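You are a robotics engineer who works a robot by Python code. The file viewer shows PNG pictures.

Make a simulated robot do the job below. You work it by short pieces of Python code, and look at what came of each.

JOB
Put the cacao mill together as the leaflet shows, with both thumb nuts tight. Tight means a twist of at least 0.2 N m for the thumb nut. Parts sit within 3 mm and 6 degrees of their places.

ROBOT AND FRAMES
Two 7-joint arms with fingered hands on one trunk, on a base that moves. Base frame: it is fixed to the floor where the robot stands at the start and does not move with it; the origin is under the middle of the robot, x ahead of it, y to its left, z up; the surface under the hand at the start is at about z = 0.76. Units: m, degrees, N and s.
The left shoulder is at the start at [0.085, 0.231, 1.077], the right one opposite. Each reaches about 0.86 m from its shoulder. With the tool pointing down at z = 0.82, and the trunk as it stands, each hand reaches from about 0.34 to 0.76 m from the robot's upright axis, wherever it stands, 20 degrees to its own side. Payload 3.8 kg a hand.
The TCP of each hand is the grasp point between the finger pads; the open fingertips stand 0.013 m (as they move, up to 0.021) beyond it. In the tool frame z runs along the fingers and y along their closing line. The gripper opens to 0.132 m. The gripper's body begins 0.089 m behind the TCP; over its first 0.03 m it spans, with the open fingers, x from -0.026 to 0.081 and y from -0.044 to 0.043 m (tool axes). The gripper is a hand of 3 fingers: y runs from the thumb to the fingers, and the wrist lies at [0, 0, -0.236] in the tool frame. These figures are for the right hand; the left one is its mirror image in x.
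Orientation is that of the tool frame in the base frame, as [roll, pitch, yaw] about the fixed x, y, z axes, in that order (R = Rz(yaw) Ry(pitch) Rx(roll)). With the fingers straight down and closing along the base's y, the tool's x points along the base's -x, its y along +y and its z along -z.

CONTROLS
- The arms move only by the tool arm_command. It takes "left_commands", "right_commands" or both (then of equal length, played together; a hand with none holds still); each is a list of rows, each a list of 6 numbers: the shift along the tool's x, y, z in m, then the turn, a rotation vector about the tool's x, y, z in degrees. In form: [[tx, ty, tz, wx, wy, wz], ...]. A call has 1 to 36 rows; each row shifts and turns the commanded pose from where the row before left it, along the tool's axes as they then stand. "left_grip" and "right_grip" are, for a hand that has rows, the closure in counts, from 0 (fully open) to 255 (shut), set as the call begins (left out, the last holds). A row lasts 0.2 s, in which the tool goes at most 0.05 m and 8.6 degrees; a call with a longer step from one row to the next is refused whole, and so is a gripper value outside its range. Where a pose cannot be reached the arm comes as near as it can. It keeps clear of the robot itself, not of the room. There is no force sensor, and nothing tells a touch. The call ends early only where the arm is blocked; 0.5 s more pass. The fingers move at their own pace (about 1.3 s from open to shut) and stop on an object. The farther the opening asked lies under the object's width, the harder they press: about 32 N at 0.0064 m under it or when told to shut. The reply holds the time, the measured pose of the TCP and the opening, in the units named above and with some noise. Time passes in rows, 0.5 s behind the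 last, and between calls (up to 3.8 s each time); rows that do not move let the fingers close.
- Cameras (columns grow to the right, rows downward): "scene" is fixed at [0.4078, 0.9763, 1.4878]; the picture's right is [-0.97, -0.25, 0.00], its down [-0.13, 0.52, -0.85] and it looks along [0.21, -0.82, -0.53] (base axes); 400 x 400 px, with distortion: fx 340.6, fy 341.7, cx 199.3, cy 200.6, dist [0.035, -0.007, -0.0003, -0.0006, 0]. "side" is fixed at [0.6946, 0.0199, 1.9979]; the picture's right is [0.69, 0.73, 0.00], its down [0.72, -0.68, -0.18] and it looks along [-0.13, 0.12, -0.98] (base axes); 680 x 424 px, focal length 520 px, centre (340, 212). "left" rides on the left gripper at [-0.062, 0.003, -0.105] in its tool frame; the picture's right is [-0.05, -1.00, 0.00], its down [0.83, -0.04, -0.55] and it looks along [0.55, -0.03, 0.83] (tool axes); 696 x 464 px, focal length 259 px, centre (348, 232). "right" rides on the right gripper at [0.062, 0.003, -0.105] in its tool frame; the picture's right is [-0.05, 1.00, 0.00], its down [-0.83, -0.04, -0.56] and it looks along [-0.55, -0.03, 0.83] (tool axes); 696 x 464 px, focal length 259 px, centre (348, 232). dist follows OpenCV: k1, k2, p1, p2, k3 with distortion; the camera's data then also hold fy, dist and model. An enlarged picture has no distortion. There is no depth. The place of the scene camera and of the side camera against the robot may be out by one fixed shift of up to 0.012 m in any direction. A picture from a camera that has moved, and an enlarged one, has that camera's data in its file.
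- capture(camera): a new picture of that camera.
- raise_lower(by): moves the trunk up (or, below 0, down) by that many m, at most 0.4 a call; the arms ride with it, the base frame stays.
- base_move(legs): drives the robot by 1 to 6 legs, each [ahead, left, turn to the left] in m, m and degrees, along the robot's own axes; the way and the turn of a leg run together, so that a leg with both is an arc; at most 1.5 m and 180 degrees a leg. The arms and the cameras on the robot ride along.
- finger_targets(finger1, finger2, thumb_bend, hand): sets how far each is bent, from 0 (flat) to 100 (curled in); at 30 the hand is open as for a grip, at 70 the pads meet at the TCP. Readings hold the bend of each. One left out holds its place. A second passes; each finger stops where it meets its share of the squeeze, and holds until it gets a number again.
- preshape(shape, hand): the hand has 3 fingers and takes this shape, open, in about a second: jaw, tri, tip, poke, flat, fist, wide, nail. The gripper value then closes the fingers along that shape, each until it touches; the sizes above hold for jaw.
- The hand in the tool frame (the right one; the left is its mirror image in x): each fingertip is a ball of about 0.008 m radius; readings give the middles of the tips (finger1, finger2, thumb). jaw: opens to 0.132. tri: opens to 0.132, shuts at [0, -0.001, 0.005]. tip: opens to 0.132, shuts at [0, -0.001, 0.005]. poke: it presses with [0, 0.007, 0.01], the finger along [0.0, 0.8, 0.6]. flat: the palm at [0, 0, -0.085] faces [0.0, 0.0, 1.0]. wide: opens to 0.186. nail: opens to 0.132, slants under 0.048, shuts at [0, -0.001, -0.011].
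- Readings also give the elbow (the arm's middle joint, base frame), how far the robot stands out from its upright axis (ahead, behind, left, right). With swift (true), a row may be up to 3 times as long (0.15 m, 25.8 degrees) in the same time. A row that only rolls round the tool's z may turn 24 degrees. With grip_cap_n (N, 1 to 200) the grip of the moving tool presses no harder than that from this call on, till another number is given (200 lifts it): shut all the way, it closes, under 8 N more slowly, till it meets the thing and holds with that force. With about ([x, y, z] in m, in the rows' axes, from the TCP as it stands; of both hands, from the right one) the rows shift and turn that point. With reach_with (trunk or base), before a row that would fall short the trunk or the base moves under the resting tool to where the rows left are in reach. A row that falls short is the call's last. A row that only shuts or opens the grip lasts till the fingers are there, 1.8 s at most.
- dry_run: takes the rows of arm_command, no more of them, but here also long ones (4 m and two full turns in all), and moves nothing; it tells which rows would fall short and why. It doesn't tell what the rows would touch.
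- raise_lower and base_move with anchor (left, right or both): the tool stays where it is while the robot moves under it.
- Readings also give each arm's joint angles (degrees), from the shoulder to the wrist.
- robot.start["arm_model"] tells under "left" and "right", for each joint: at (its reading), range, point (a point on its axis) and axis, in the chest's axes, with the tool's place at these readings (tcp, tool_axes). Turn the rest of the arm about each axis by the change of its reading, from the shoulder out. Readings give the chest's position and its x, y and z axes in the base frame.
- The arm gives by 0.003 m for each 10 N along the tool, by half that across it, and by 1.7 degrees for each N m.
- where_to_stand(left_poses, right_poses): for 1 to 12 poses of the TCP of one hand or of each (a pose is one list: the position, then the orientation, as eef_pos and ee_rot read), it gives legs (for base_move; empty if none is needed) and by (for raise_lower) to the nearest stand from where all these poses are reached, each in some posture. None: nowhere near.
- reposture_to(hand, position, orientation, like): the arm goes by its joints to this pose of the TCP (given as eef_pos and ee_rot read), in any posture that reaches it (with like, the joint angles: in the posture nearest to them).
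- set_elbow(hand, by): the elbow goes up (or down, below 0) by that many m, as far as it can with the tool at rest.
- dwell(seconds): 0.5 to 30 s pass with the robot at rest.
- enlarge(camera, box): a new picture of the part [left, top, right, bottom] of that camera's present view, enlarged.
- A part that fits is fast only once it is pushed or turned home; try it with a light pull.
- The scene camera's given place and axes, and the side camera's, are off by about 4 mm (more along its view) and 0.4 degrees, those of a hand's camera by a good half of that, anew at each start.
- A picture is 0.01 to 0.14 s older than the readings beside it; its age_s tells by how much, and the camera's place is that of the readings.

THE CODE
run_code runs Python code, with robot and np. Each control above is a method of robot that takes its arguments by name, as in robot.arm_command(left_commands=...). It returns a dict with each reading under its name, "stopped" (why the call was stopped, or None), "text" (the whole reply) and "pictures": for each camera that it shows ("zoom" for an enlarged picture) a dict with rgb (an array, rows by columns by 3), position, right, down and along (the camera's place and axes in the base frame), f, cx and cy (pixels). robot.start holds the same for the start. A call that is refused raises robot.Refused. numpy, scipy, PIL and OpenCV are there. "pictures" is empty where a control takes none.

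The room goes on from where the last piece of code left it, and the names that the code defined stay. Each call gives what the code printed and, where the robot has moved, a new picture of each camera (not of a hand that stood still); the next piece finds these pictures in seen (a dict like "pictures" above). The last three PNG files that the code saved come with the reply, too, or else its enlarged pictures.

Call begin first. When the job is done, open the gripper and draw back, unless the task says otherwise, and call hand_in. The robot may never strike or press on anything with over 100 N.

Request:
begin()

```text
The code runs in /workdir/runs/start0.
t: 0.0
left_eef_pos: [0.3953, 0.3173, 1.135]
left_ee_rot: [180.0, 0.1, -179.9]
left_width: 0.132
left_shape: jaw
left_bend: [30.0, 30.0, 30.0]
left_fingertips: [[-0.0113, 0.0735, 0.0052], [0.0118, 0.0743, 0.005], [-0.0003, -0.0752, 0.0033]]
left_joint angles: [166.8, 93.3, -98.0, 102.2, -54.6, 115.2, -42.7]
left_elbow: [0.1965, 0.4929, 1.2289]
right_eef_pos: [0.3561, -0.1075, 1.0786]
right_ee_rot: [179.9, 0.1, 180.0]
right_width: 0.132
right_shape: jaw
right_bend: [30.0, 30.0, 30.0]
right_fingertips: [[0.0125, 0.0744, 0.0045], [-0.0121, 0.0739, 0.0052], [-0.0002, -0.075, 0.0039]]
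right_joint angles: [128.1, 58.8, -45.4, 115.0, 123.9, -115.2, 7.3]
right_elbow: [0.3652, -0.3707, 1.1722]
trunk travel left (down, up): [-0.356, 0.126]
robot x, y, heading: [0.0024, -0.0027, 0.0]
stands out: [0.483, 0.28, 0.565, 0.444]
chest position: [0.0461, -0.0004, 1.0549]
chest axes: [[0.8782, 0.0, -0.4783], [0.0, 1.0, 0.0], [0.4783, 0.0, 0.8782]]
at 0 s; pictures: scene, right, left, side
```

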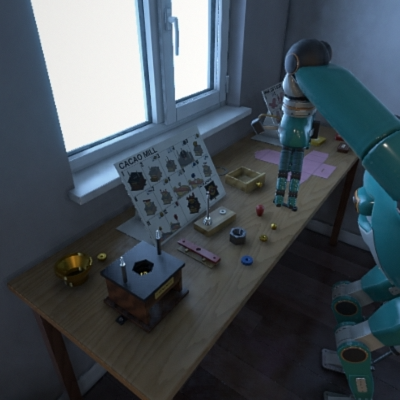

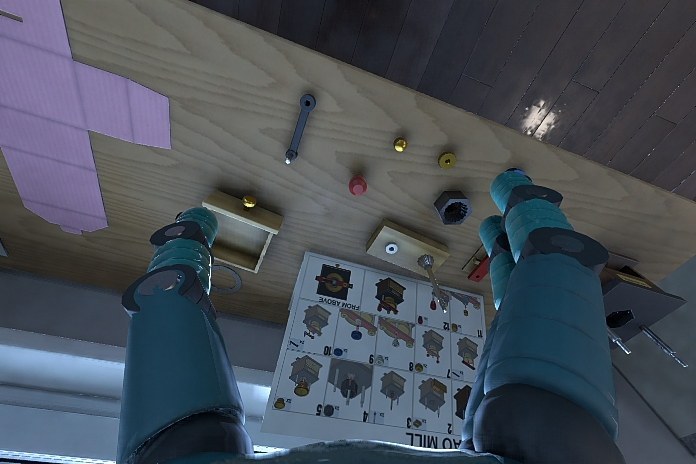

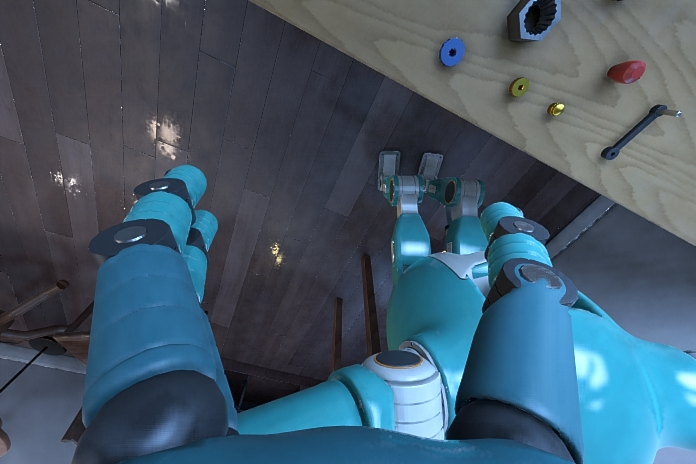

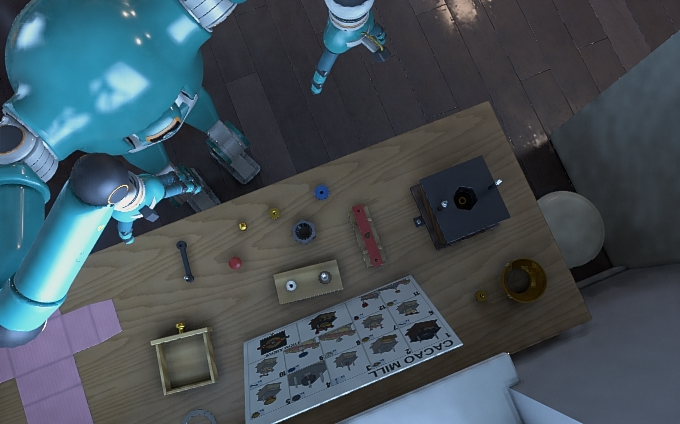

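```python
from PIL import Image
def save(p,name,rot=0,scale=1):
    im=Image.fromarray(np.asarray(p['rgb'] if isinstance(p,dict) else p).astype(np.uint8))
    if rot: im=im.rotate(rot,expand=True,resample=Image.BICUBIC)
    if scale!=1: im=im.resize((int(im.width*scale),int(im.height*scale)),Image.LANCZOS)
    im.save(name)
print(robot.start.keys())
print(robot.start['arm_model'])
r=robot.enlarge(camera='right',box=[260,240,500,460])
print(r['text'])
p=r['pictures']['zoom']; print(p['rgb'].shape,{k:v for k,v in p.items() if k!='rgb'})
save(p,'a.png',180)
r=robot.enlarge(camera='scene',box=[110,130,235,255])
save(r['pictures']['zoom'],'b.png')
r=robot.enlarge(camera='side',box=[235,265,475,424])
save(r['pictures']['zoom'],'c.png',180-21)
```

```text
dict_keys(['stopped', 'text', 't', 'left_eef_pos', 'left_ee_rot', 'left_width', 'left_shape', 'left_bend', 'left_fingertips', 'left_joint angles', 'left_elbow', 'right_eef_pos', 'right_ee_rot', 'right_width', 'right_shape', 'right_bend', 'right_fingertips', 'right_joint angles', 'right_elbow', 'trunk travel left (down, up)', 'robot x, y, heading', 'stands out', 'chest position', 'chest axes', 'pictures', 'arm_model'])
{'left': {'at': [166.83, 93.27, -98.03, 102.16, -54.63, 115.16, -42.71], 'range': [[-66.0, 170.0], [-23.0, 147.0], [-147.0, 147.0], [2.0, 144.0], [-164.0, 164.0], [-115.0, 115.0], [-172.0, 172.0]], 'point': [[0.02, 0.1739, 0.0], [0.0246, 0.231, 0.0385], [0.0299, 0.314, 0.0878], [0.0528, 0.493, 0.2265], [0.0886, 0.4515, 0.3098], [0.1565, 0.3171, 0.445], [0.1828, 0.317, 0.3967]], 'axis': [[0.0, -0.9553, -0.2955], [-0.9737, -0.0673, 0.2176], [-0.0548, -0.8581, -0.5105], [0.9332, 0.1378, -0.3318], [-0.3355, 0.6643, -0.6679], [0.6449, 0.6788, 0.3512], [-0.4789, 0.0007, 0.8779]], 'slides': [False, False, False, False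, False, False, False], 'tcp': [0.2697, 0.3169, 0.2375], 'tool_axes': [[-0.8779, -0.0006, -0.4789], [-0.0002, 1.0, -0.0009], [0.4789, -0.0007, -0.8779]]}, 'right': {'at': [128.12, 58.83, -45.41, 114.96, 123.92, -115.17, 7.29], 'range': [[-66.0, 170.0], [-23.0, 147.0], [-147.0, 147.0], [2.0, 144.0], [-164.0, 164.0], [-115.0, 115.0], [-172.0, 172.0]], 'point': [[0.02, -0.1739, 0.0], [0.0361, -0.2332, 0.0315], [0.0929, -0.2814, 0.0931], [0.2238, -0.3715, 0.2561], [0.2099, -0.2899, 0.3118], [0.1485, -0.1083, 0.3765], [0.1748, -0.1082, 0.3282]], 'axis': [[0.0, -0.9553, 0.2955], [0.6173, -0.2325, -0.7516], [0.5879, -0.4985, 0.6371], [-0.8066, -0.4207, 0.4152], [-0.3034, 0.8975, 0.32], [0.871, 0.1251, 0.475], [0.4787, 0.0011, -0.878]], 'slides': [False, False, False, False, False, False, False], 'tcp': [0.2616, -0.108, 0.169], 'tool_axes': [[-0.878, 0.0018, -0.4787], [0.0011, 1.0, 0.0018], [0.4787, 0.0011, -0.878]]}}
2.11 times; it has an f, cx and cy of its own
(464, 696, 3) {'position': array([ 0.2946, -0.1043,  1.1824]), 'right': array([5.400e-02, 9.986e-01, 8.000e-04]), 'down': array([ 0.8308, -0.0454,  0.5547]), 'along': array([ 0.5539, -0.0293, -0.832 ]), 'f': 545.7, 'cx': 280.5, 'cy': -16.9, 'age_s': 0.026}
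at 0 s; pictures: a.png, b.png, c.png
```

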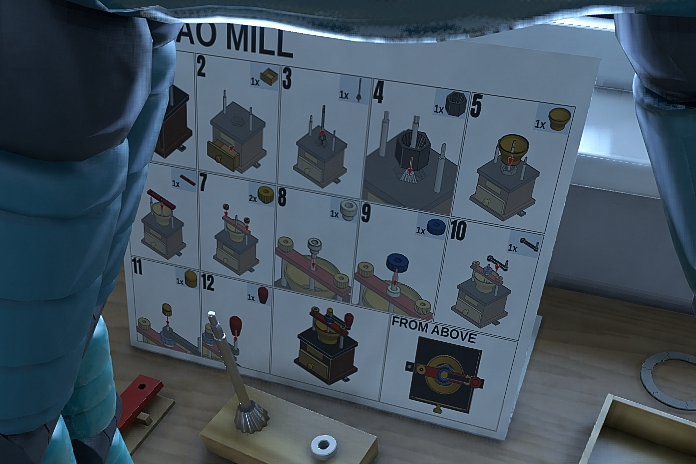

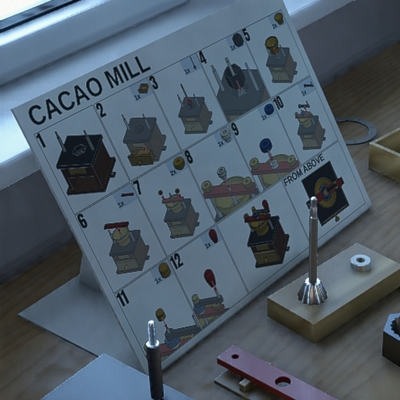

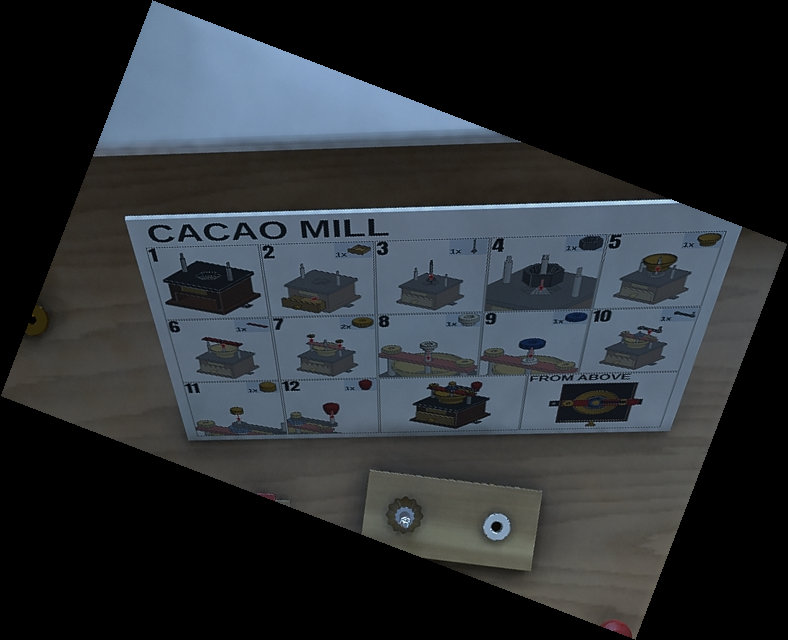

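```python
def zoom(cam,box,name=None,rot=0):
    r=robot.enlarge(camera=cam,box=[int(b) for b in box]); p=r['pictures']['zoom']
    if name: save(p,name,rot)
    return p
z1=zoom('side',[400,140,570,310],'a.png')
z2=zoom('side',[260,170,420,310],'b.png')
z3=zoom('side',[130,200,300,424],'c.png')
print(z1['rgb'].shape)
print({k:v for k,v in robot.start['pictures']['side'].items() if k!='rgb'})
print({k:v for k,v in robot.start['pictures']['scene'].items() if k!='rgb'})
```

```text
(424, 680, 3)
{'position': array([0.6946, 0.0199, 1.9979]), 'right': array([0.6861, 0.7275, 0.    ]), 'down': array([ 0.7161, -0.6753, -0.1768]), 'along': array([-0.1286,  0.1213, -0.9842]), 'f': 519.7, 'cx': 340.0, 'cy': 212.0, 'age_s': 0.102}
{'position': array([0.4078, 0.9763, 1.4878]), 'right': array([-0.9678, -0.2515,  0.    ]), 'down': array([-0.1341,  0.5161, -0.846 ]), 'along': array([ 0.2128, -0.8188, -0.5332]), 'f': 340.6, 'cx': 199.3, 'cy': 200.6, 'fy': 341.7, 'dist': array([ 0.035 , -0.007 , -0.0003, -0.0006,  0.    ]), 'model': 'radial', 'age_s': 0.046}
at 0 s; pictures: a.png, b.png, c.png
```

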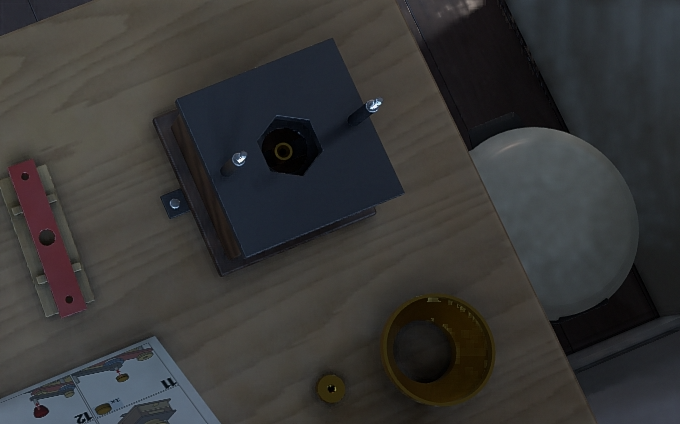

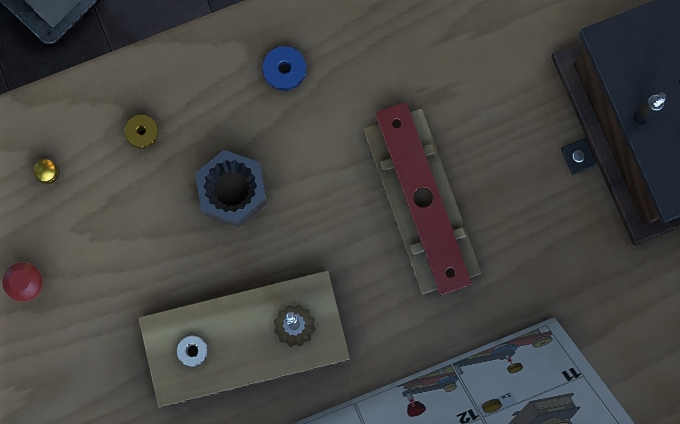

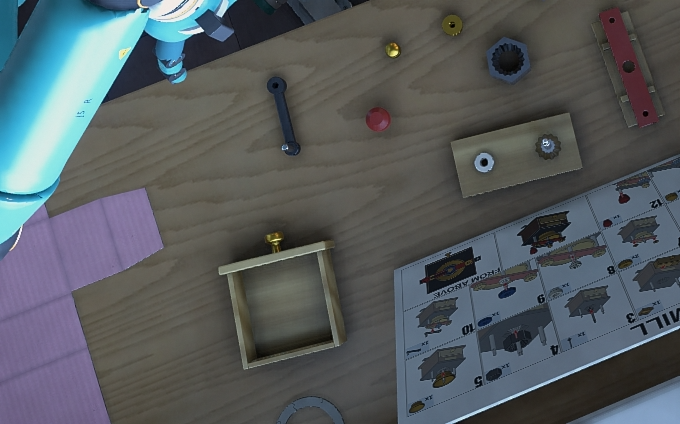

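```python
import cv2
from scipy.spatial.transform import Rotation as Rot
np.set_printoptions(precision=4,suppress=True,linewidth=160)
def ray(p,u,v):
    if 'dist' in p and p.get('dist') is not None:
        K=np.array([[p['f'],0,p['cx']],[0,p.get('fy',p['f']),p['cy']],[0,0,1]])
        x,y=cv2.undistortPoints(np.array([[[u,v]]],float),K,np.array(p['dist']))[0,0]
    else:
        x,y=(u-p['cx'])/p['f'],(v-p['cy'])/p['f']
    d=np.array(p['along'])+x*np.array(p['right'])+y*np.array(p['down'])
    return np.array(p['position'],float),d/np.linalg.norm(d)
def onz(p,u,v,z):
    o,d=ray(p,u,v); return o+d*(z-o[2])/d[2]
def proj(p,X):
    X=np.asarray(X,float)-np.array(p['position'])
    z=X@np.array(p['along']); x=X@np.array(p['right'])/z; y=X@np.array(p['down'])/z
    if 'dist' in p and p.get('dist') is not None:
        k1,k2,p1,p2,k3=p['dist']; r2=x*x+y*y; s=1+k1*r2+k2*r2*r2
        x,y=x*s,y*s
    return np.stack([p['cx']+p['f']*x,p['cy']+p.get('fy',p['f'])*y],-1)
def tri(obs):
    A=np.zeros((3,3));b=np.zeros(3);R=[]
    for p,u,v in obs:
        o,d=ray(p,u,v);M=np.eye(3)-np.outer(d,d);A+=M;b+=M@o;R.append((o,M))
    X=np.linalg.solve(A,b)
    return X,[round(float(np.linalg.norm(M@(X-o))),4) for o,M in R]
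S0=robot.start['pictures']
sd=S0['side']
for n,(u,v) in dict(tc1=(488,101),tc2=(592,320),te=(220,207),te2=(100,254),crank_hub=(181,245),crank_pin=(188,278),knob=(235,263),cap=(243,226),nut1=(274,213),blue=(321,191),burr=(304,232),bush=(291,286),shaft=(325,278),bridge=(367,235),nut2=(481,295),hopper=(522,281),drawer=(184,360),drknob=(181,325),lug=(419,222),leafL=(245,341),leafR=(412,275)).items():
    print(n,onz(sd,u,v,0.76))
sc=S0['scene']
print('stud1',tri([(z1,239,157),(sc,158,230)]),tri([(z1,375,104),(sc,122,258)]))
print('blue',tri([(z2,285,67),(sc,247,260),(S0['left'],453,51)]))
print('nut',tri([(z2,141,131),(sc,263,237),(S0['left'],519,87),(S0['right'],447,160)]))
```

```text
tc1 [0.5819 0.6382 0.76  ]
tc2 [1.1225 0.4245 0.76  ]
te [ 0.3243 -0.0307  0.76  ]
te2 [ 0.2141 -0.3139  0.76  ]
crank_hub [ 0.3302 -0.1594  0.76  ]
crank_pin [ 0.4015 -0.1981  0.76  ]
knob [ 0.4512 -0.0938  0.76  ]
cap [ 0.3975 -0.021   0.76  ]
nut1 [0.4251 0.0546 0.76  ]
blue [0.4632 0.1745 0.76  ]
burr [0.509 0.076 0.76 ]
bush [ 0.5826 -0.0334  0.76  ]
shaft [0.6239 0.0378 0.76  ]
bridge [0.6182 0.1811 0.76  ]
nut2 [0.9048 0.2777 0.76  ]
hopper [0.9486 0.3718 0.76  ]
drawer [ 0.5383 -0.3264  0.76  ]
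drknob [ 0.4733 -0.2804  0.76  ]
lug [0.6814 0.2943 0.76  ]
leafL [ 0.6028 -0.196   0.76  ]
leafR [0.7602 0.1925 0.76  ]
stud1 (array([0.6906, 0.3177, 0.9512]), [0.0007, 0.0007]) (array([0.737 , 0.4338, 0.9457]), [0.0004, 0.0004])
blue (array([0.47  , 0.1702, 0.7734]), [0.0023, 0.0056, 0.0069])
nut (array([0.4324, 0.0505, 0.7762]), [0.0047, 0.0043, 0.0033, 0.0056])
at 0 s; pictures: none, as the robot has not moved
```

```python
TH=np.radians(-21.1)
U=np.array([np.cos(TH),np.sin(TH),0]);V=np.array([-np.sin(TH),np.cos(TH),0]);Z=np.array([0,0,1.])
def T(u,v,z): return u*U+v*V+z*Z
def toT(X): X=np.asarray(X); return np.stack([X@U,X@V,X[...,2]],-1)
def eul(e): return Rot.from_euler('xyz',e,degrees=True).as_matrix()
def toeul(R): return Rot.from_matrix(R).as_euler('xyz',degrees=True)
def rz(a): return Rot.from_euler('z',a,degrees=True).as_matrix()
def rv(ax,a): return Rot.from_rotvec(np.asarray(ax,float)/np.linalg.norm(ax)*np.radians(a)).as_matrix()
last=dict(robot.start)
def upd(r):
    global last
    for k,v in r.items():
        if k not in('pictures',): last[k]=v
    return r
def meas(h): return np.array(last[h+'_eef_pos'],float),eul(last[h+'_ee_rot'])
for i in range(5):
    r=upd(robot.dwell(seconds=0.5)); print(r['t'],r['right_eef_pos'],r['right_ee_rot'],r['left_eef_pos'],r['robot x, y, heading'])
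print(r['text'])
r=upd(robot.arm_command(right_commands=[[0,0,0.01,0,0,0]]*2)); print(r['text']); print(r['pictures'].keys())
```

```text
0.5 [0.3561, -0.1075, 1.0786] [179.9, 0.1, 180.0] [0.3953, 0.3173, 1.1349] [0.0024, -0.0027, 0.0]
1.0 [0.3561, -0.1075, 1.0786] [179.9, 0.1, 180.0] [0.3953, 0.3173, 1.135] [0.0024, -0.0027, 0.0]
1.5 [0.3561, -0.1075, 1.0786] [179.9, 0.1, 180.0] [0.3953, 0.3173, 1.135] [0.0024, -0.0027, 0.0]
2.0 [0.3561, -0.1075, 1.0786] [179.9, 0.1, 180.0] [0.3953, 0.3173, 1.135] [0.0024, -0.0027, 0.0]
2.5 [0.3561, -0.1075, 1.0786] [179.9, 0.1, 180.0] [0.3953, 0.3173, 1.135] [0.0024, -0.0027, 0.0]
t: 2.5
left_eef_pos: [0.3953, 0.3173, 1.135]
left_ee_rot: [180.0, 0.1, -179.9]
left_width: 0.132
left_shape: jaw
left_bend: [30.0, 30.0, 30.0]
left_fingertips: [[-0.0113, 0.0735, 0.0052], [0.0118, 0.0743, 0.005], [-0.0003, -0.0752, 0.0033]]
left_joint angles: [166.8, 93.3, -98.0, 102.2, -54.6, 115.2, -42.7]
left_elbow: [0.1965, 0.4929, 1.2289]
right_eef_pos: [0.3561, -0.1075, 1.0786]
right_ee_rot: [179.9, 0.1, 180.0]
right_width: 0.132
right_shape: jaw
right_bend: [30.0, 30.0, 30.0]
right_fingertips: [[0.0125, 0.0744, 0.0045], [-0.0121, 0.0739, 0.0052], [-0.0002, -0.075, 0.0039]]
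right_joint angles: [128.1, 58.8, -45.4, 115.0, 123.9, -115.2, 7.3]
right_elbow: [0.3652, -0.3707, 1.1722]
trunk travel left (down, up): [-0.356, 0.126]
robot x, y, heading: [0.0024, -0.0027, 0.0]
stands out: [0.483, 0.28, 0.565, 0.444]
chest position: [0.0461, -0.0004, 1.0549]
chest axes: [[0.8782, 0.0, -0.4783], [0.0, 1.0, 0.0], [0.4783, 0.0, 0.8782]]
t: 3.3
left_eef_pos: [0.3954, 0.3174, 1.1348]
left_ee_rot: [180.0, 0.1, -179.9]
left_width: 0.132
left_shape: jaw
left_bend: [30.0, 30.0, 30.0]
left_fingertips: [[-0.0113, 0.0735, 0.0052], [0.0118, 0.0743, 0.005], [-0.0003, -0.0752, 0.0033]]
left_joint angles: [166.6, 93.4, -98.1, 102.3, -54.7, 115.0, -42.7]
left_elbow: [0.1965, 0.4929, 1.2289]
right_eef_pos: [0.3552, -0.1076, 1.0582]
right_ee_rot: [180.0, 0.1, 180.0]
right_width: 0.132
right_shape: jaw
right_bend: [30.0, 30.0, 30.0]
right_fingertips: [[0.0125, 0.0744, 0.0045], [-0.0121, 0.0739, 0.0052], [-0.0002, -0.075, 0.0039]]
right_joint angles: [127.2, 60.6, -48.5, 118.1, 122.7, -111.4, 6.4]
right_elbow: [0.3635, -0.3806, 1.1717]
right joints allow a turn about the tool's z of: [180.0, -180.0]
trunk travel left (down, up): [-0.356, 0.126]
robot x, y, heading: [0.0024, -0.0027, 0.0]
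stands out: [0.483, 0.28, 0.566, 0.452]
chest position: [0.0441, 0.0004, 1.056]
chest axes: [[0.879, 0.0, -0.4768], [0.0, 1.0, 0.0], [0.4768, 0.0, 0.879]]
dict_keys([])
at 3 s; pictures: scene, right, side
```

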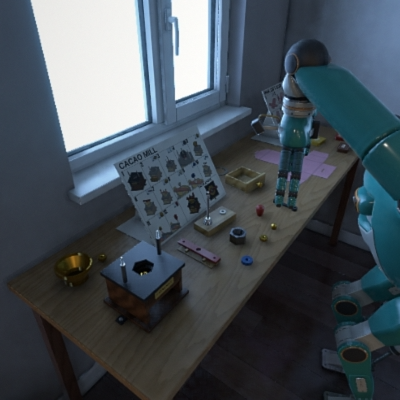

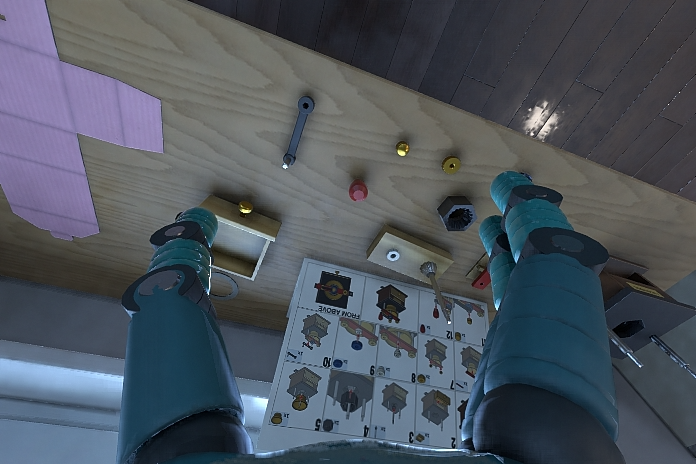

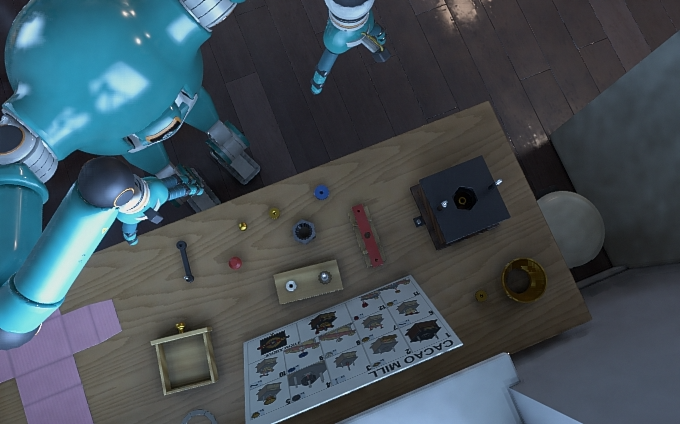

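```python
for i in range(3):
    r=upd(robot.arm_command(right_commands=[[0,0,0,0,0,0]])); print(r['t'],r['right_eef_pos'],r['right_ee_rot'])
r=upd(robot.base_move(legs=[[0,0,-21.1]])); print(r['text'])
r=upd(robot.raise_lower(by=0.1)); print(r['text'])
```

```text
3.6 [0.3549, -0.1076, 1.0582] [179.9, 0.1, 180.0]
3.9 [0.355, -0.1076, 1.0583] [179.9, 0.1, 180.0]
4.2 [0.355, -0.1076, 1.0583] [179.9, 0.1, 180.0]
t: 5.8
left_eef_pos: [0.483, 0.1544, 1.1338]
left_ee_rot: [-179.9, 0.0, 159.0]
left_width: 0.132
left_shape: jaw
left_bend: [30.0, 30.0, 30.0]
left_fingertips: [[-0.0113, 0.0735, 0.0052], [0.0118, 0.0743, 0.005], [-0.0003, -0.0752, 0.0033]]
left_joint angles: [166.6, 93.3, -98.1, 102.3, -54.7, 115.0, -42.7]
left_elbow: [0.3656, 0.3879, 1.2312]
right_eef_pos: [0.2929, -0.2285, 1.0583]
right_ee_rot: [179.9, -0.1, 158.9]
right_width: 0.132
right_shape: jaw
right_bend: [30.0, 30.0, 30.0]
right_fingertips: [[0.0125, 0.0744, 0.0045], [-0.0121, 0.0739, 0.0052], [-0.0002, -0.075, 0.0039]]
right_joint angles: [127.2, 60.7, -48.4, 118.2, 122.7, -111.4, 6.5]
right_elbow: [0.2015, -0.4851, 1.1689]
trunk travel left (down, up): [-0.357, 0.124]
robot x, y, heading: [0.0022, 0.0006, -21.0]
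stands out: [0.483, 0.28, 0.566, 0.452]
chest position: [0.0414, -0.0157, 1.0559]
chest axes: [[0.8204, -0.3159, -0.4766], [0.3592, 0.9332, -0.0002], [0.4449, -0.1711, 0.8791]]
t: 7.6
left_eef_pos: [0.4848, 0.1519, 1.2326]
left_ee_rot: [179.9, -0.2, 159.0]
left_width: 0.132
left_shape: jaw
left_bend: [30.0, 30.0, 30.0]
left_fingertips: [[-0.0113, 0.0735, 0.0052], [0.0118, 0.0743, 0.005], [-0.0003, -0.0752, 0.0033]]
left_joint angles: [129.1, 86.2, -76.5, 95.7, -59.8, 115.2, -45.5]
left_elbow: [0.3531, 0.3831, 1.3302]
right_eef_pos: [0.2937, -0.2298, 1.1565]
right_ee_rot: [179.9, -0.2, 158.8]
right_width: 0.132
right_shape: jaw
right_bend: [30.0, 30.0, 30.0]
right_fingertips: [[0.0125, 0.0744, 0.0045], [-0.0121, 0.0739, 0.0052], [-0.0002, -0.075, 0.0039]]
right_joint angles: [106.4, 53.3, -44.2, 111.8, 115.0, -115.2, 0.6]
right_elbow: [0.1769, -0.4665, 1.2543]
trunk travel left (down, up): [-0.457, 0.024]
robot x, y, heading: [0.0023, 0.0005, -21.0]
stands out: [0.486, 0.28, 0.554, 0.444]
chest position: [0.0049, -0.0022, 1.1612]
chest axes: [[0.9061, -0.3493, -0.2388], [0.3597, 0.9331, 0.0], [0.2228, -0.0859, 0.9711]]
at 8 s; pictures: scene, right, left, side
```

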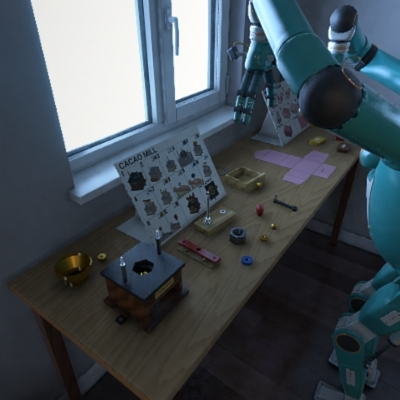

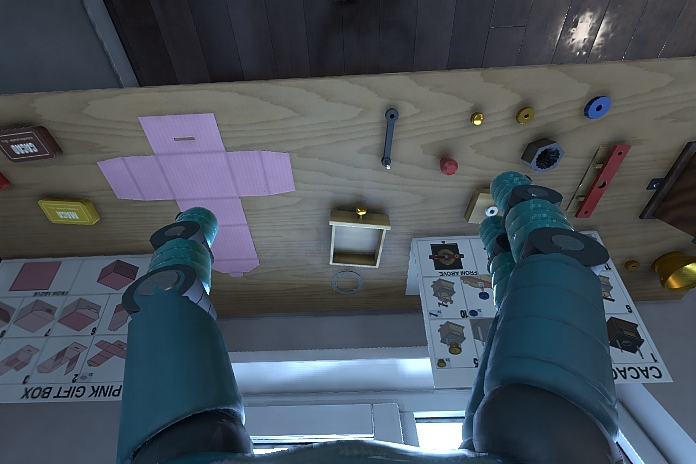

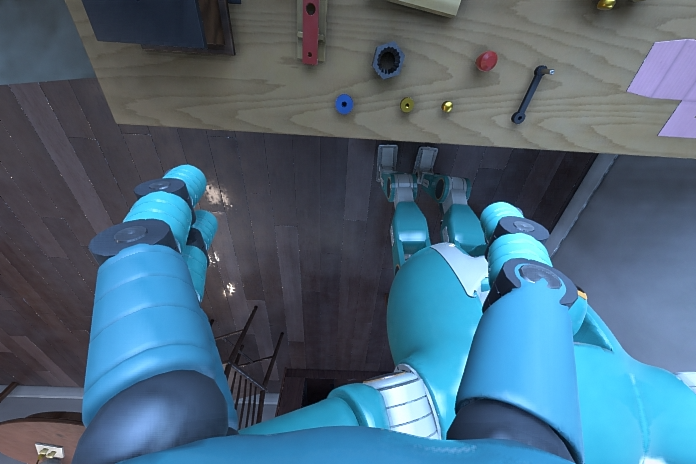

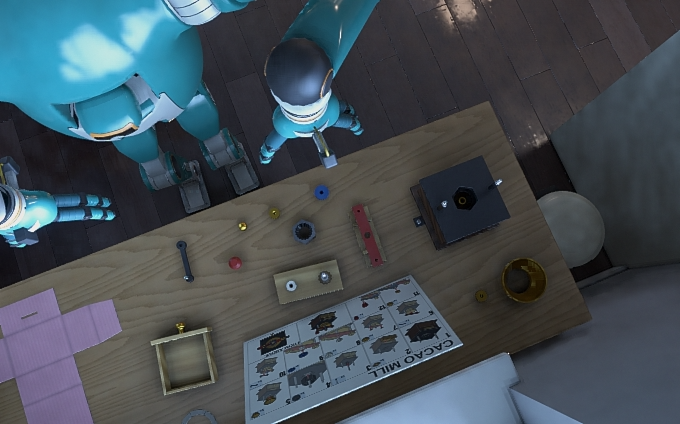

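```python
cmd={}
def sync(h=None):
    for k in ([h] if h else ['left','right']): cmd[k]=meas(k)
def Rdown(yaw=0,tilt=0):
    # tool down; yaw 0: tool x = -U, y=+V ; tilt>0: fingers lean toward -tool x (forward at yaw 0)
    R0=np.stack([-U,V,-Z],1)
    return rz(yaw)@R0@rv([0,1,0],-tilt)
def mkrows(p0,R0,p1,R1,step,astep):
    w=Rot.from_matrix(R0.T@R1).as_rotvec(degrees=True)
    lim=astep
    n=max(1,int(np.ceil(np.linalg.norm(p1-p0)/step-1e-9)),int(np.ceil(np.linalg.norm(w)/lim-1e-9)))
    rows=[];R=R0
    for i in range(n):
        rows.append([float(x) for x in list(R.T@(p1-p0)/n)+list(w/n)])
        R=R@Rot.from_rotvec(w/n,degrees=True).as_matrix()
    return rows
def err(h):
    p,R=meas(h); return (p-cmd[h][0]),Rot.from_matrix(R@cmd[h][1].T).as_rotvec(degrees=True)
def status(h):
    p,R=meas(h); e,w=err(h)
    return f"{h} T={toT(p)} err_mm={np.round(toT(e)*1e3,1)} werr={np.round(toT(w),1)} w={last[h+'_width']} j={last[h+'_joint angles']}"
def goto(h,p=None,R=None,step=0.03,astep=7,grip=None,cap=None,pad=0,quiet=False,**kw):
    p0,R0=cmd[h]
    p=p0 if p is None else np.asarray(p,float); R=R0 if R is None else R
    rows=mkrows(p0,R0,p,R,step,astep)+[[0.]*6]*pad
    for i in range(0,len(rows),36):
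        a={h+'_commands':rows[i:i+36]}; a.update(kw)
        if grip is not None: a[h+'_grip']=int(grip)
        if cap is not None: a['grip_cap_n']=cap
        r=upd(robot.arm_command(**a))
        if r['stopped']:
            print('STOPPED',r['stopped']); sync(h); print(status(h)); return r
    cmd[h]=(p,R)
    if not quiet: print(status(h))
    return r
def dry(h,p,R):
    p0,R0=cmd[h]
    r=robot.dry_run(**{h+'_commands':mkrows(p0,R0,np.asarray(p,float),R,0.05,8)[:36]}); return r['text']
def basepos():
    x,y,hd=last['robot x, y, heading']; t=toT([x,y,0]); return t[0],t[1],hd+21.1
def base_to(u,v,hd=0,**kw):
    x,y,h0=last['robot x, y, heading']; d=T(u,v,0)-np.array([x,y,0]); d=rz(-h0)@d
    dh=hd-21.1-h0
    legs=[[float(d[0]),float(d[1]),0]]
    if abs(dh)>1: legs.append([0,0,float(dh)])
    r=upd(robot.base_move(legs=legs,**kw)); sync()
    print('base',np.round(basepos(),3),r['stopped']); return r
sync()
base_to(0.0,0.30)
print(status('right'))
print(Rdown(0,30))
print(dry('right',T(0.46,0.20,1.05),Rdown(0,25)))
```

```text
base [-0.002  0.295  0.   ] None
right T=[0.3553 0.1832 1.1569] err_mm=[0. 0. 0.] werr=[0. 0. 0.] w=0.132 j=[106.4, 53.4, -44.2, 111.8, 115.0, -115.2, 0.6]
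[[-0.808   0.36    0.4665]
 [ 0.3118  0.933  -0.18  ]
 [-0.5     0.     -0.866 ]]
every row is in reach
right fingertips at the last pose, as now bent (base frame): [[0.52, 0.093, 1.041], [0.54, 0.086, 1.051], [0.476, -0.049, 1.047]]
at 11 s; pictures: scene, right, left, side
```

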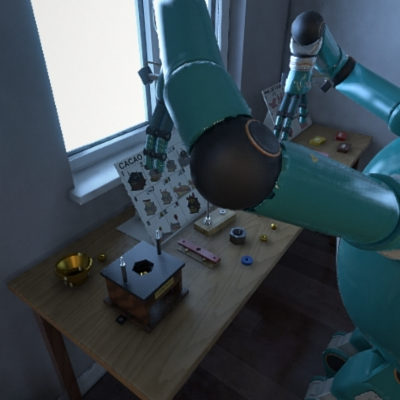

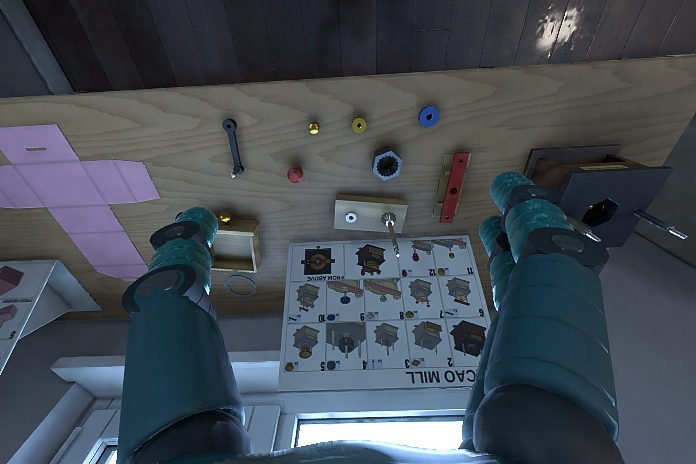

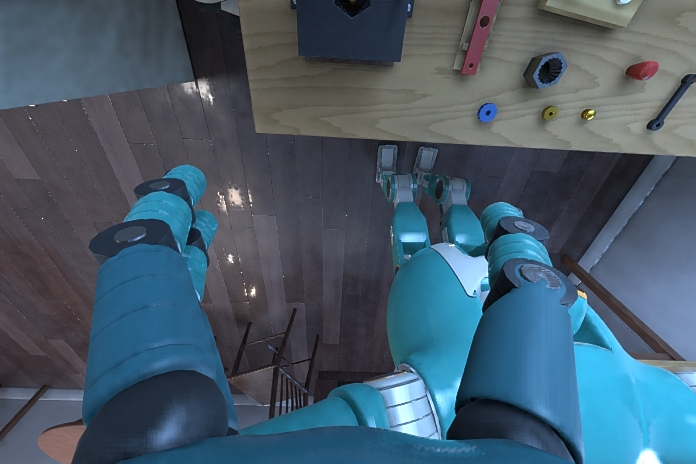

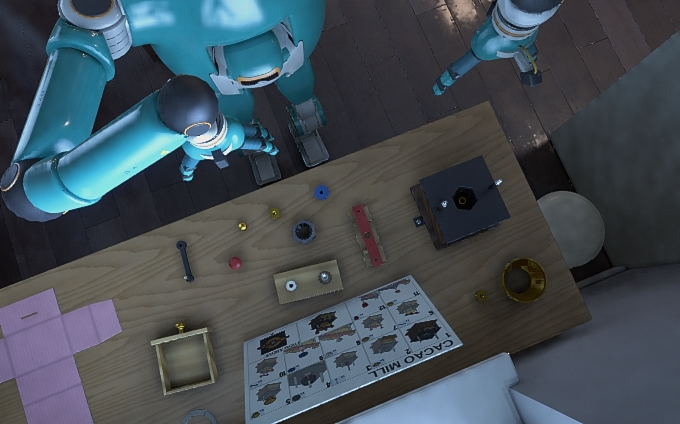

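```python
goto('right',T(0.45,0.26,1.06),Rdown(0,25))
r=robot.capture(camera='right'); p=r['pictures']['right']; save(p,'a.png',180)
zoom('side',[130,40,330,240],'b.png')
```

```text
right T=[0.4499 0.2616 1.0613] err_mm=[-0.1  1.6  1.3] werr=[0.2 0.1 0.1] w=0.132 j=[109.5, 46.1, -67.8, 116.4, 80.6, -94.9, 3.3]
at 13 s; pictures: scene, right, side, a.png, b.png
```

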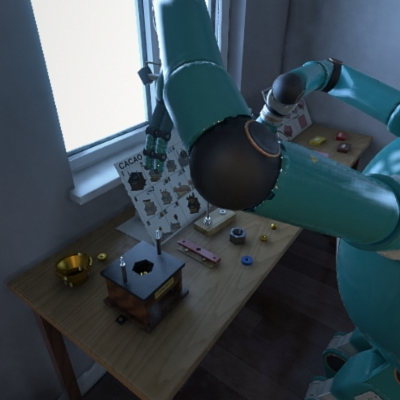

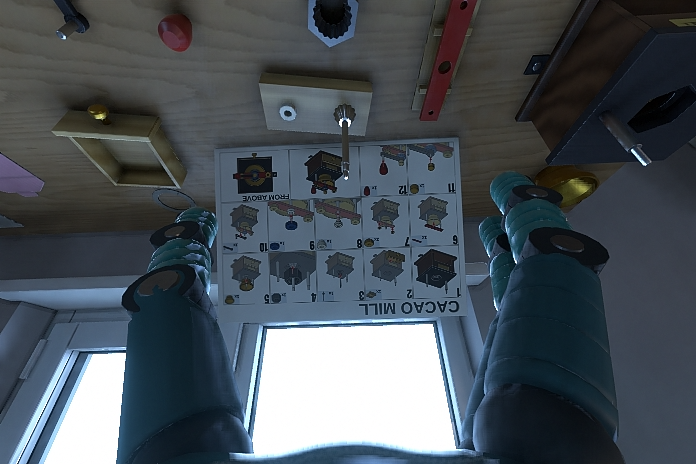

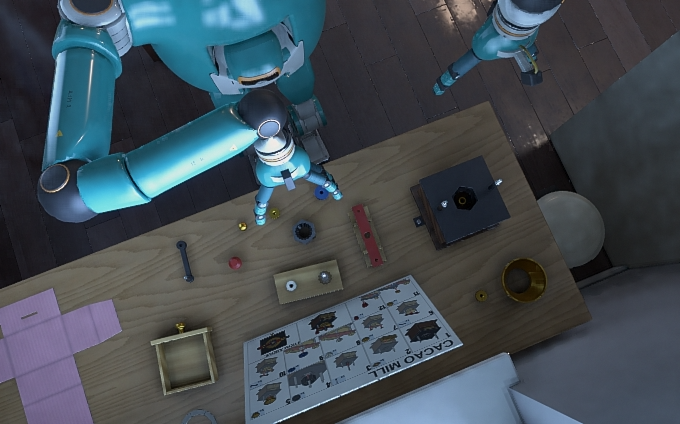

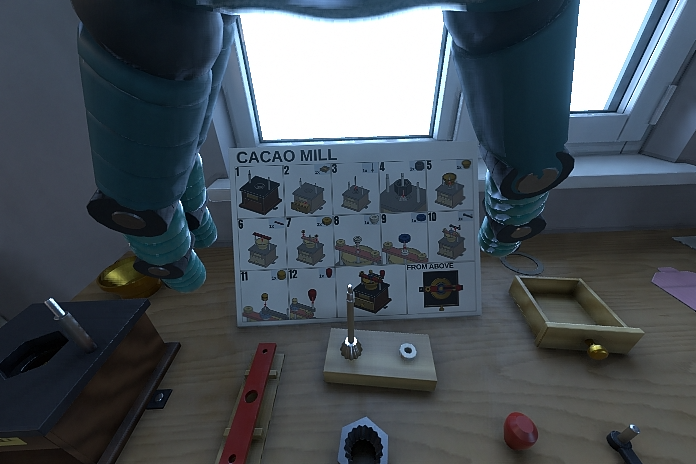

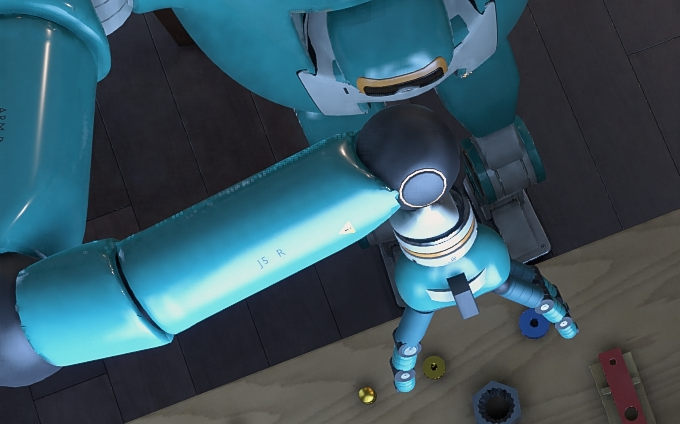

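```python
def bright(p,g=0.7):
    a=np.asarray(p['rgb'] if isinstance(p,dict) else p).astype(float)/255
    return (255*np.clip(a/np.percentile(a,99.5),0,1)**g).astype(np.uint8)
def zz(cam,cx,cy,w=116):
    W,H={'right':(696,464),'left':(696,464),'side':(680,424),'scene':(400,400)}[cam]
    h=w*H/W
    x0=min(max(cx-w/2,0),W-w);y0=min(max(cy-h/2,0),H-h)
    return zoom(cam,[round(x0),round(y0),round(x0+w),round(y0+h)])
def stack(ims,name,cols=2,rot=0):
    ims=[np.rot90(np.asarray(i),rot//90) for i in ims]
    while len(ims)%cols: ims.append(np.zeros_like(ims[0]))
    Image.fromarray(np.vstack([np.hstack(ims[i:i+cols]) for i in range(0,len(ims),cols)])).save(name)
stack([bright(zz('right',x,y)) for x,y in [(412,275),(316,277),(270,280),(410,222)]],'a.png',rot=180)
stack([bright(zz('right',x,y)) for x,y in [(316,224),(270,226),(410,170),(285,174)]],'b.png',rot=180)
```

```text
at 13 s; pictures: a.png, b.png
```

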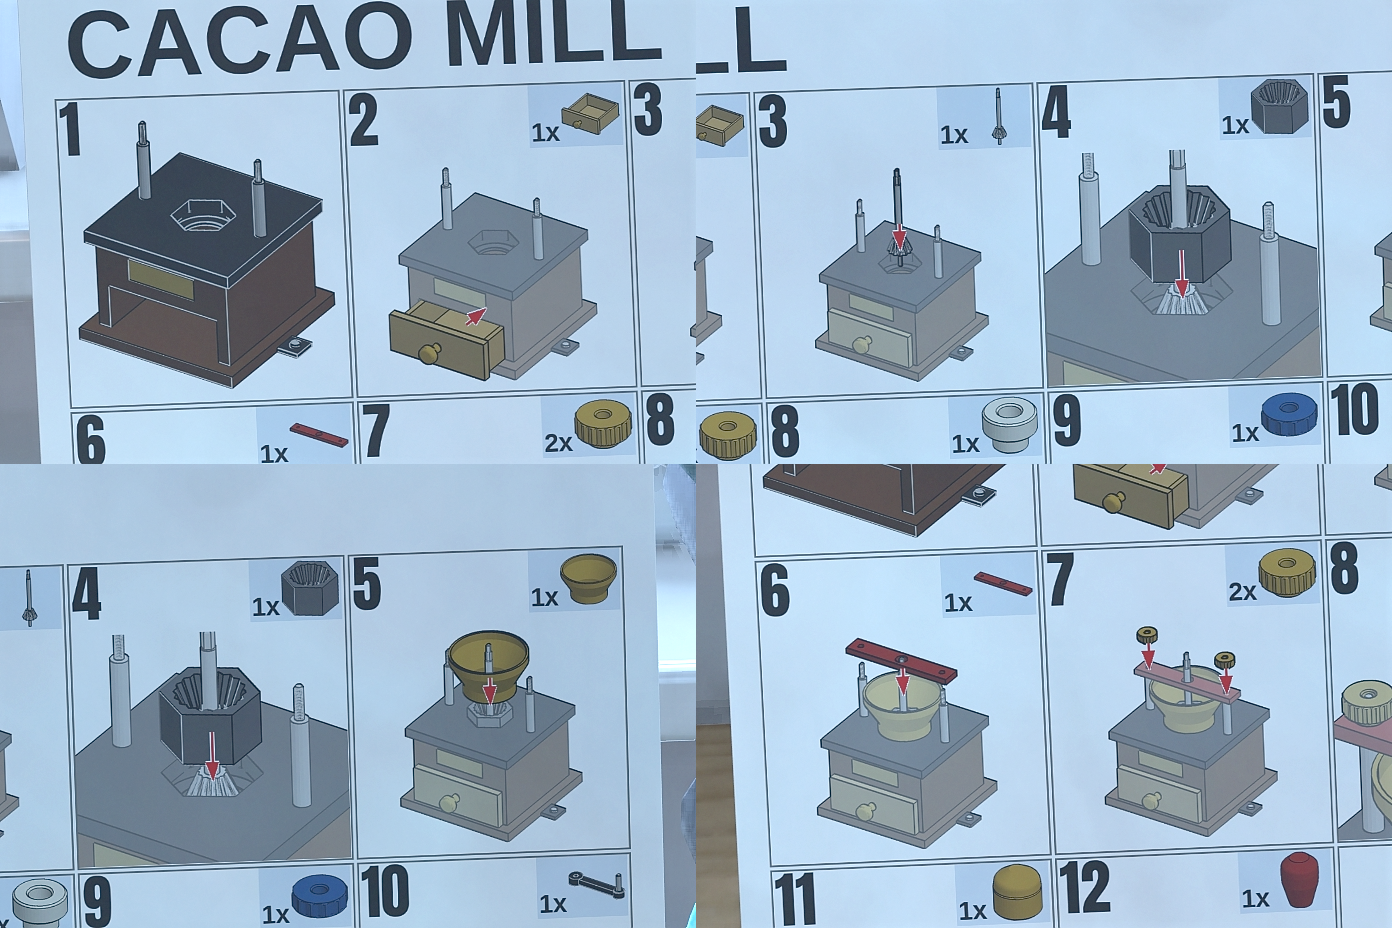

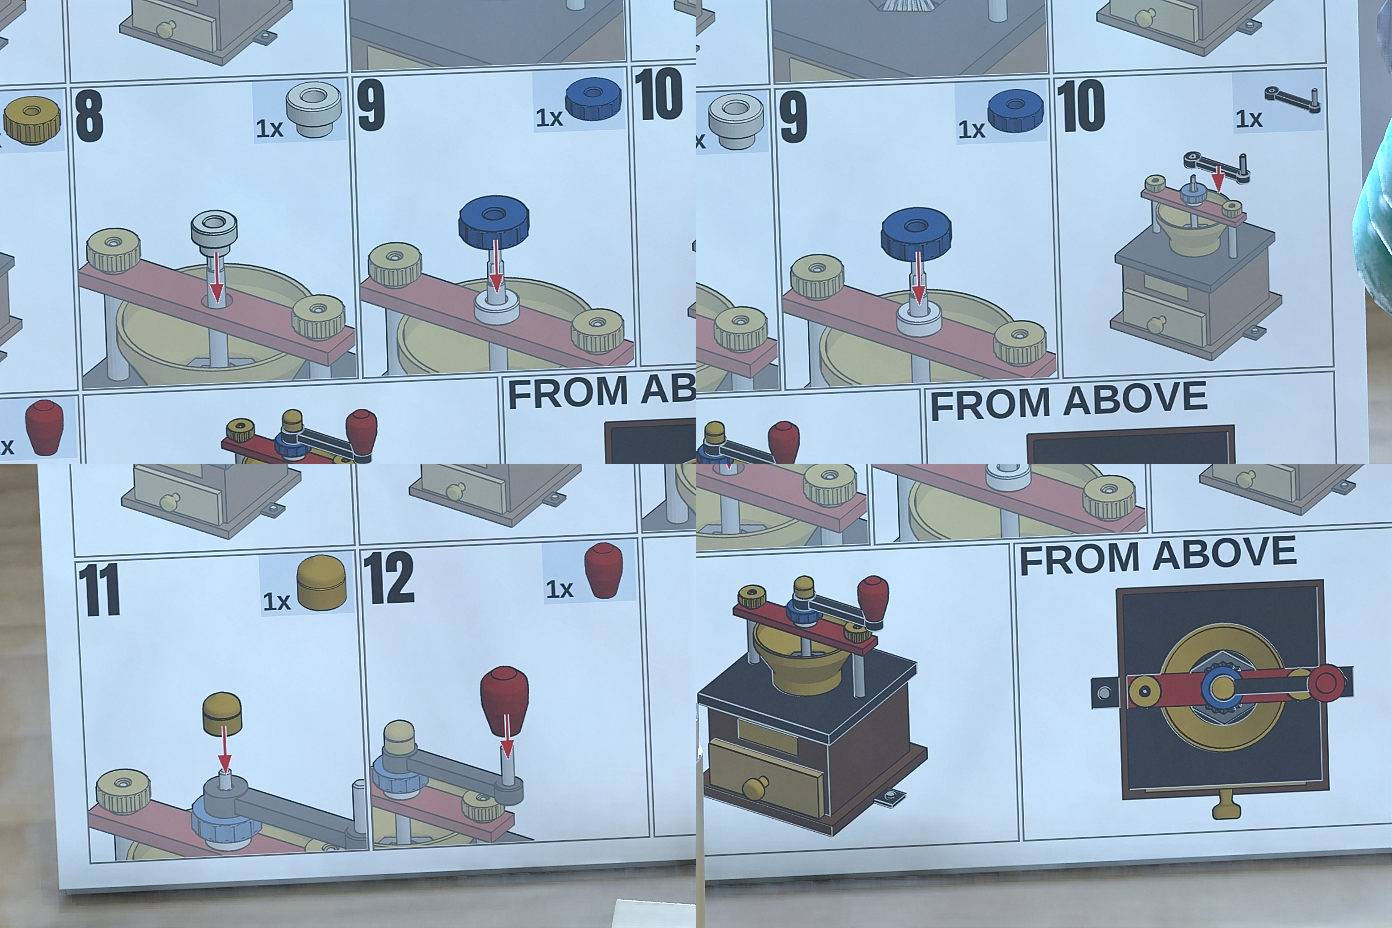

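```python
A1=[zz('right',x,y,w) for x,y,w in [(345,143,130),(288,112,116),(175,35,116),(70,25,116)]]
stack([bright(p) for p in A1],'a.png',rot=180)
A2=[zz('right',x,y,w) for x,y,w in [(120,145,170),(445,65,200),(625,140,116),(335,25,116)]]
stack([bright(p) for p in A2],'b.png',rot=180)
```

```text
at 13 s; pictures: a.png, b.png
```

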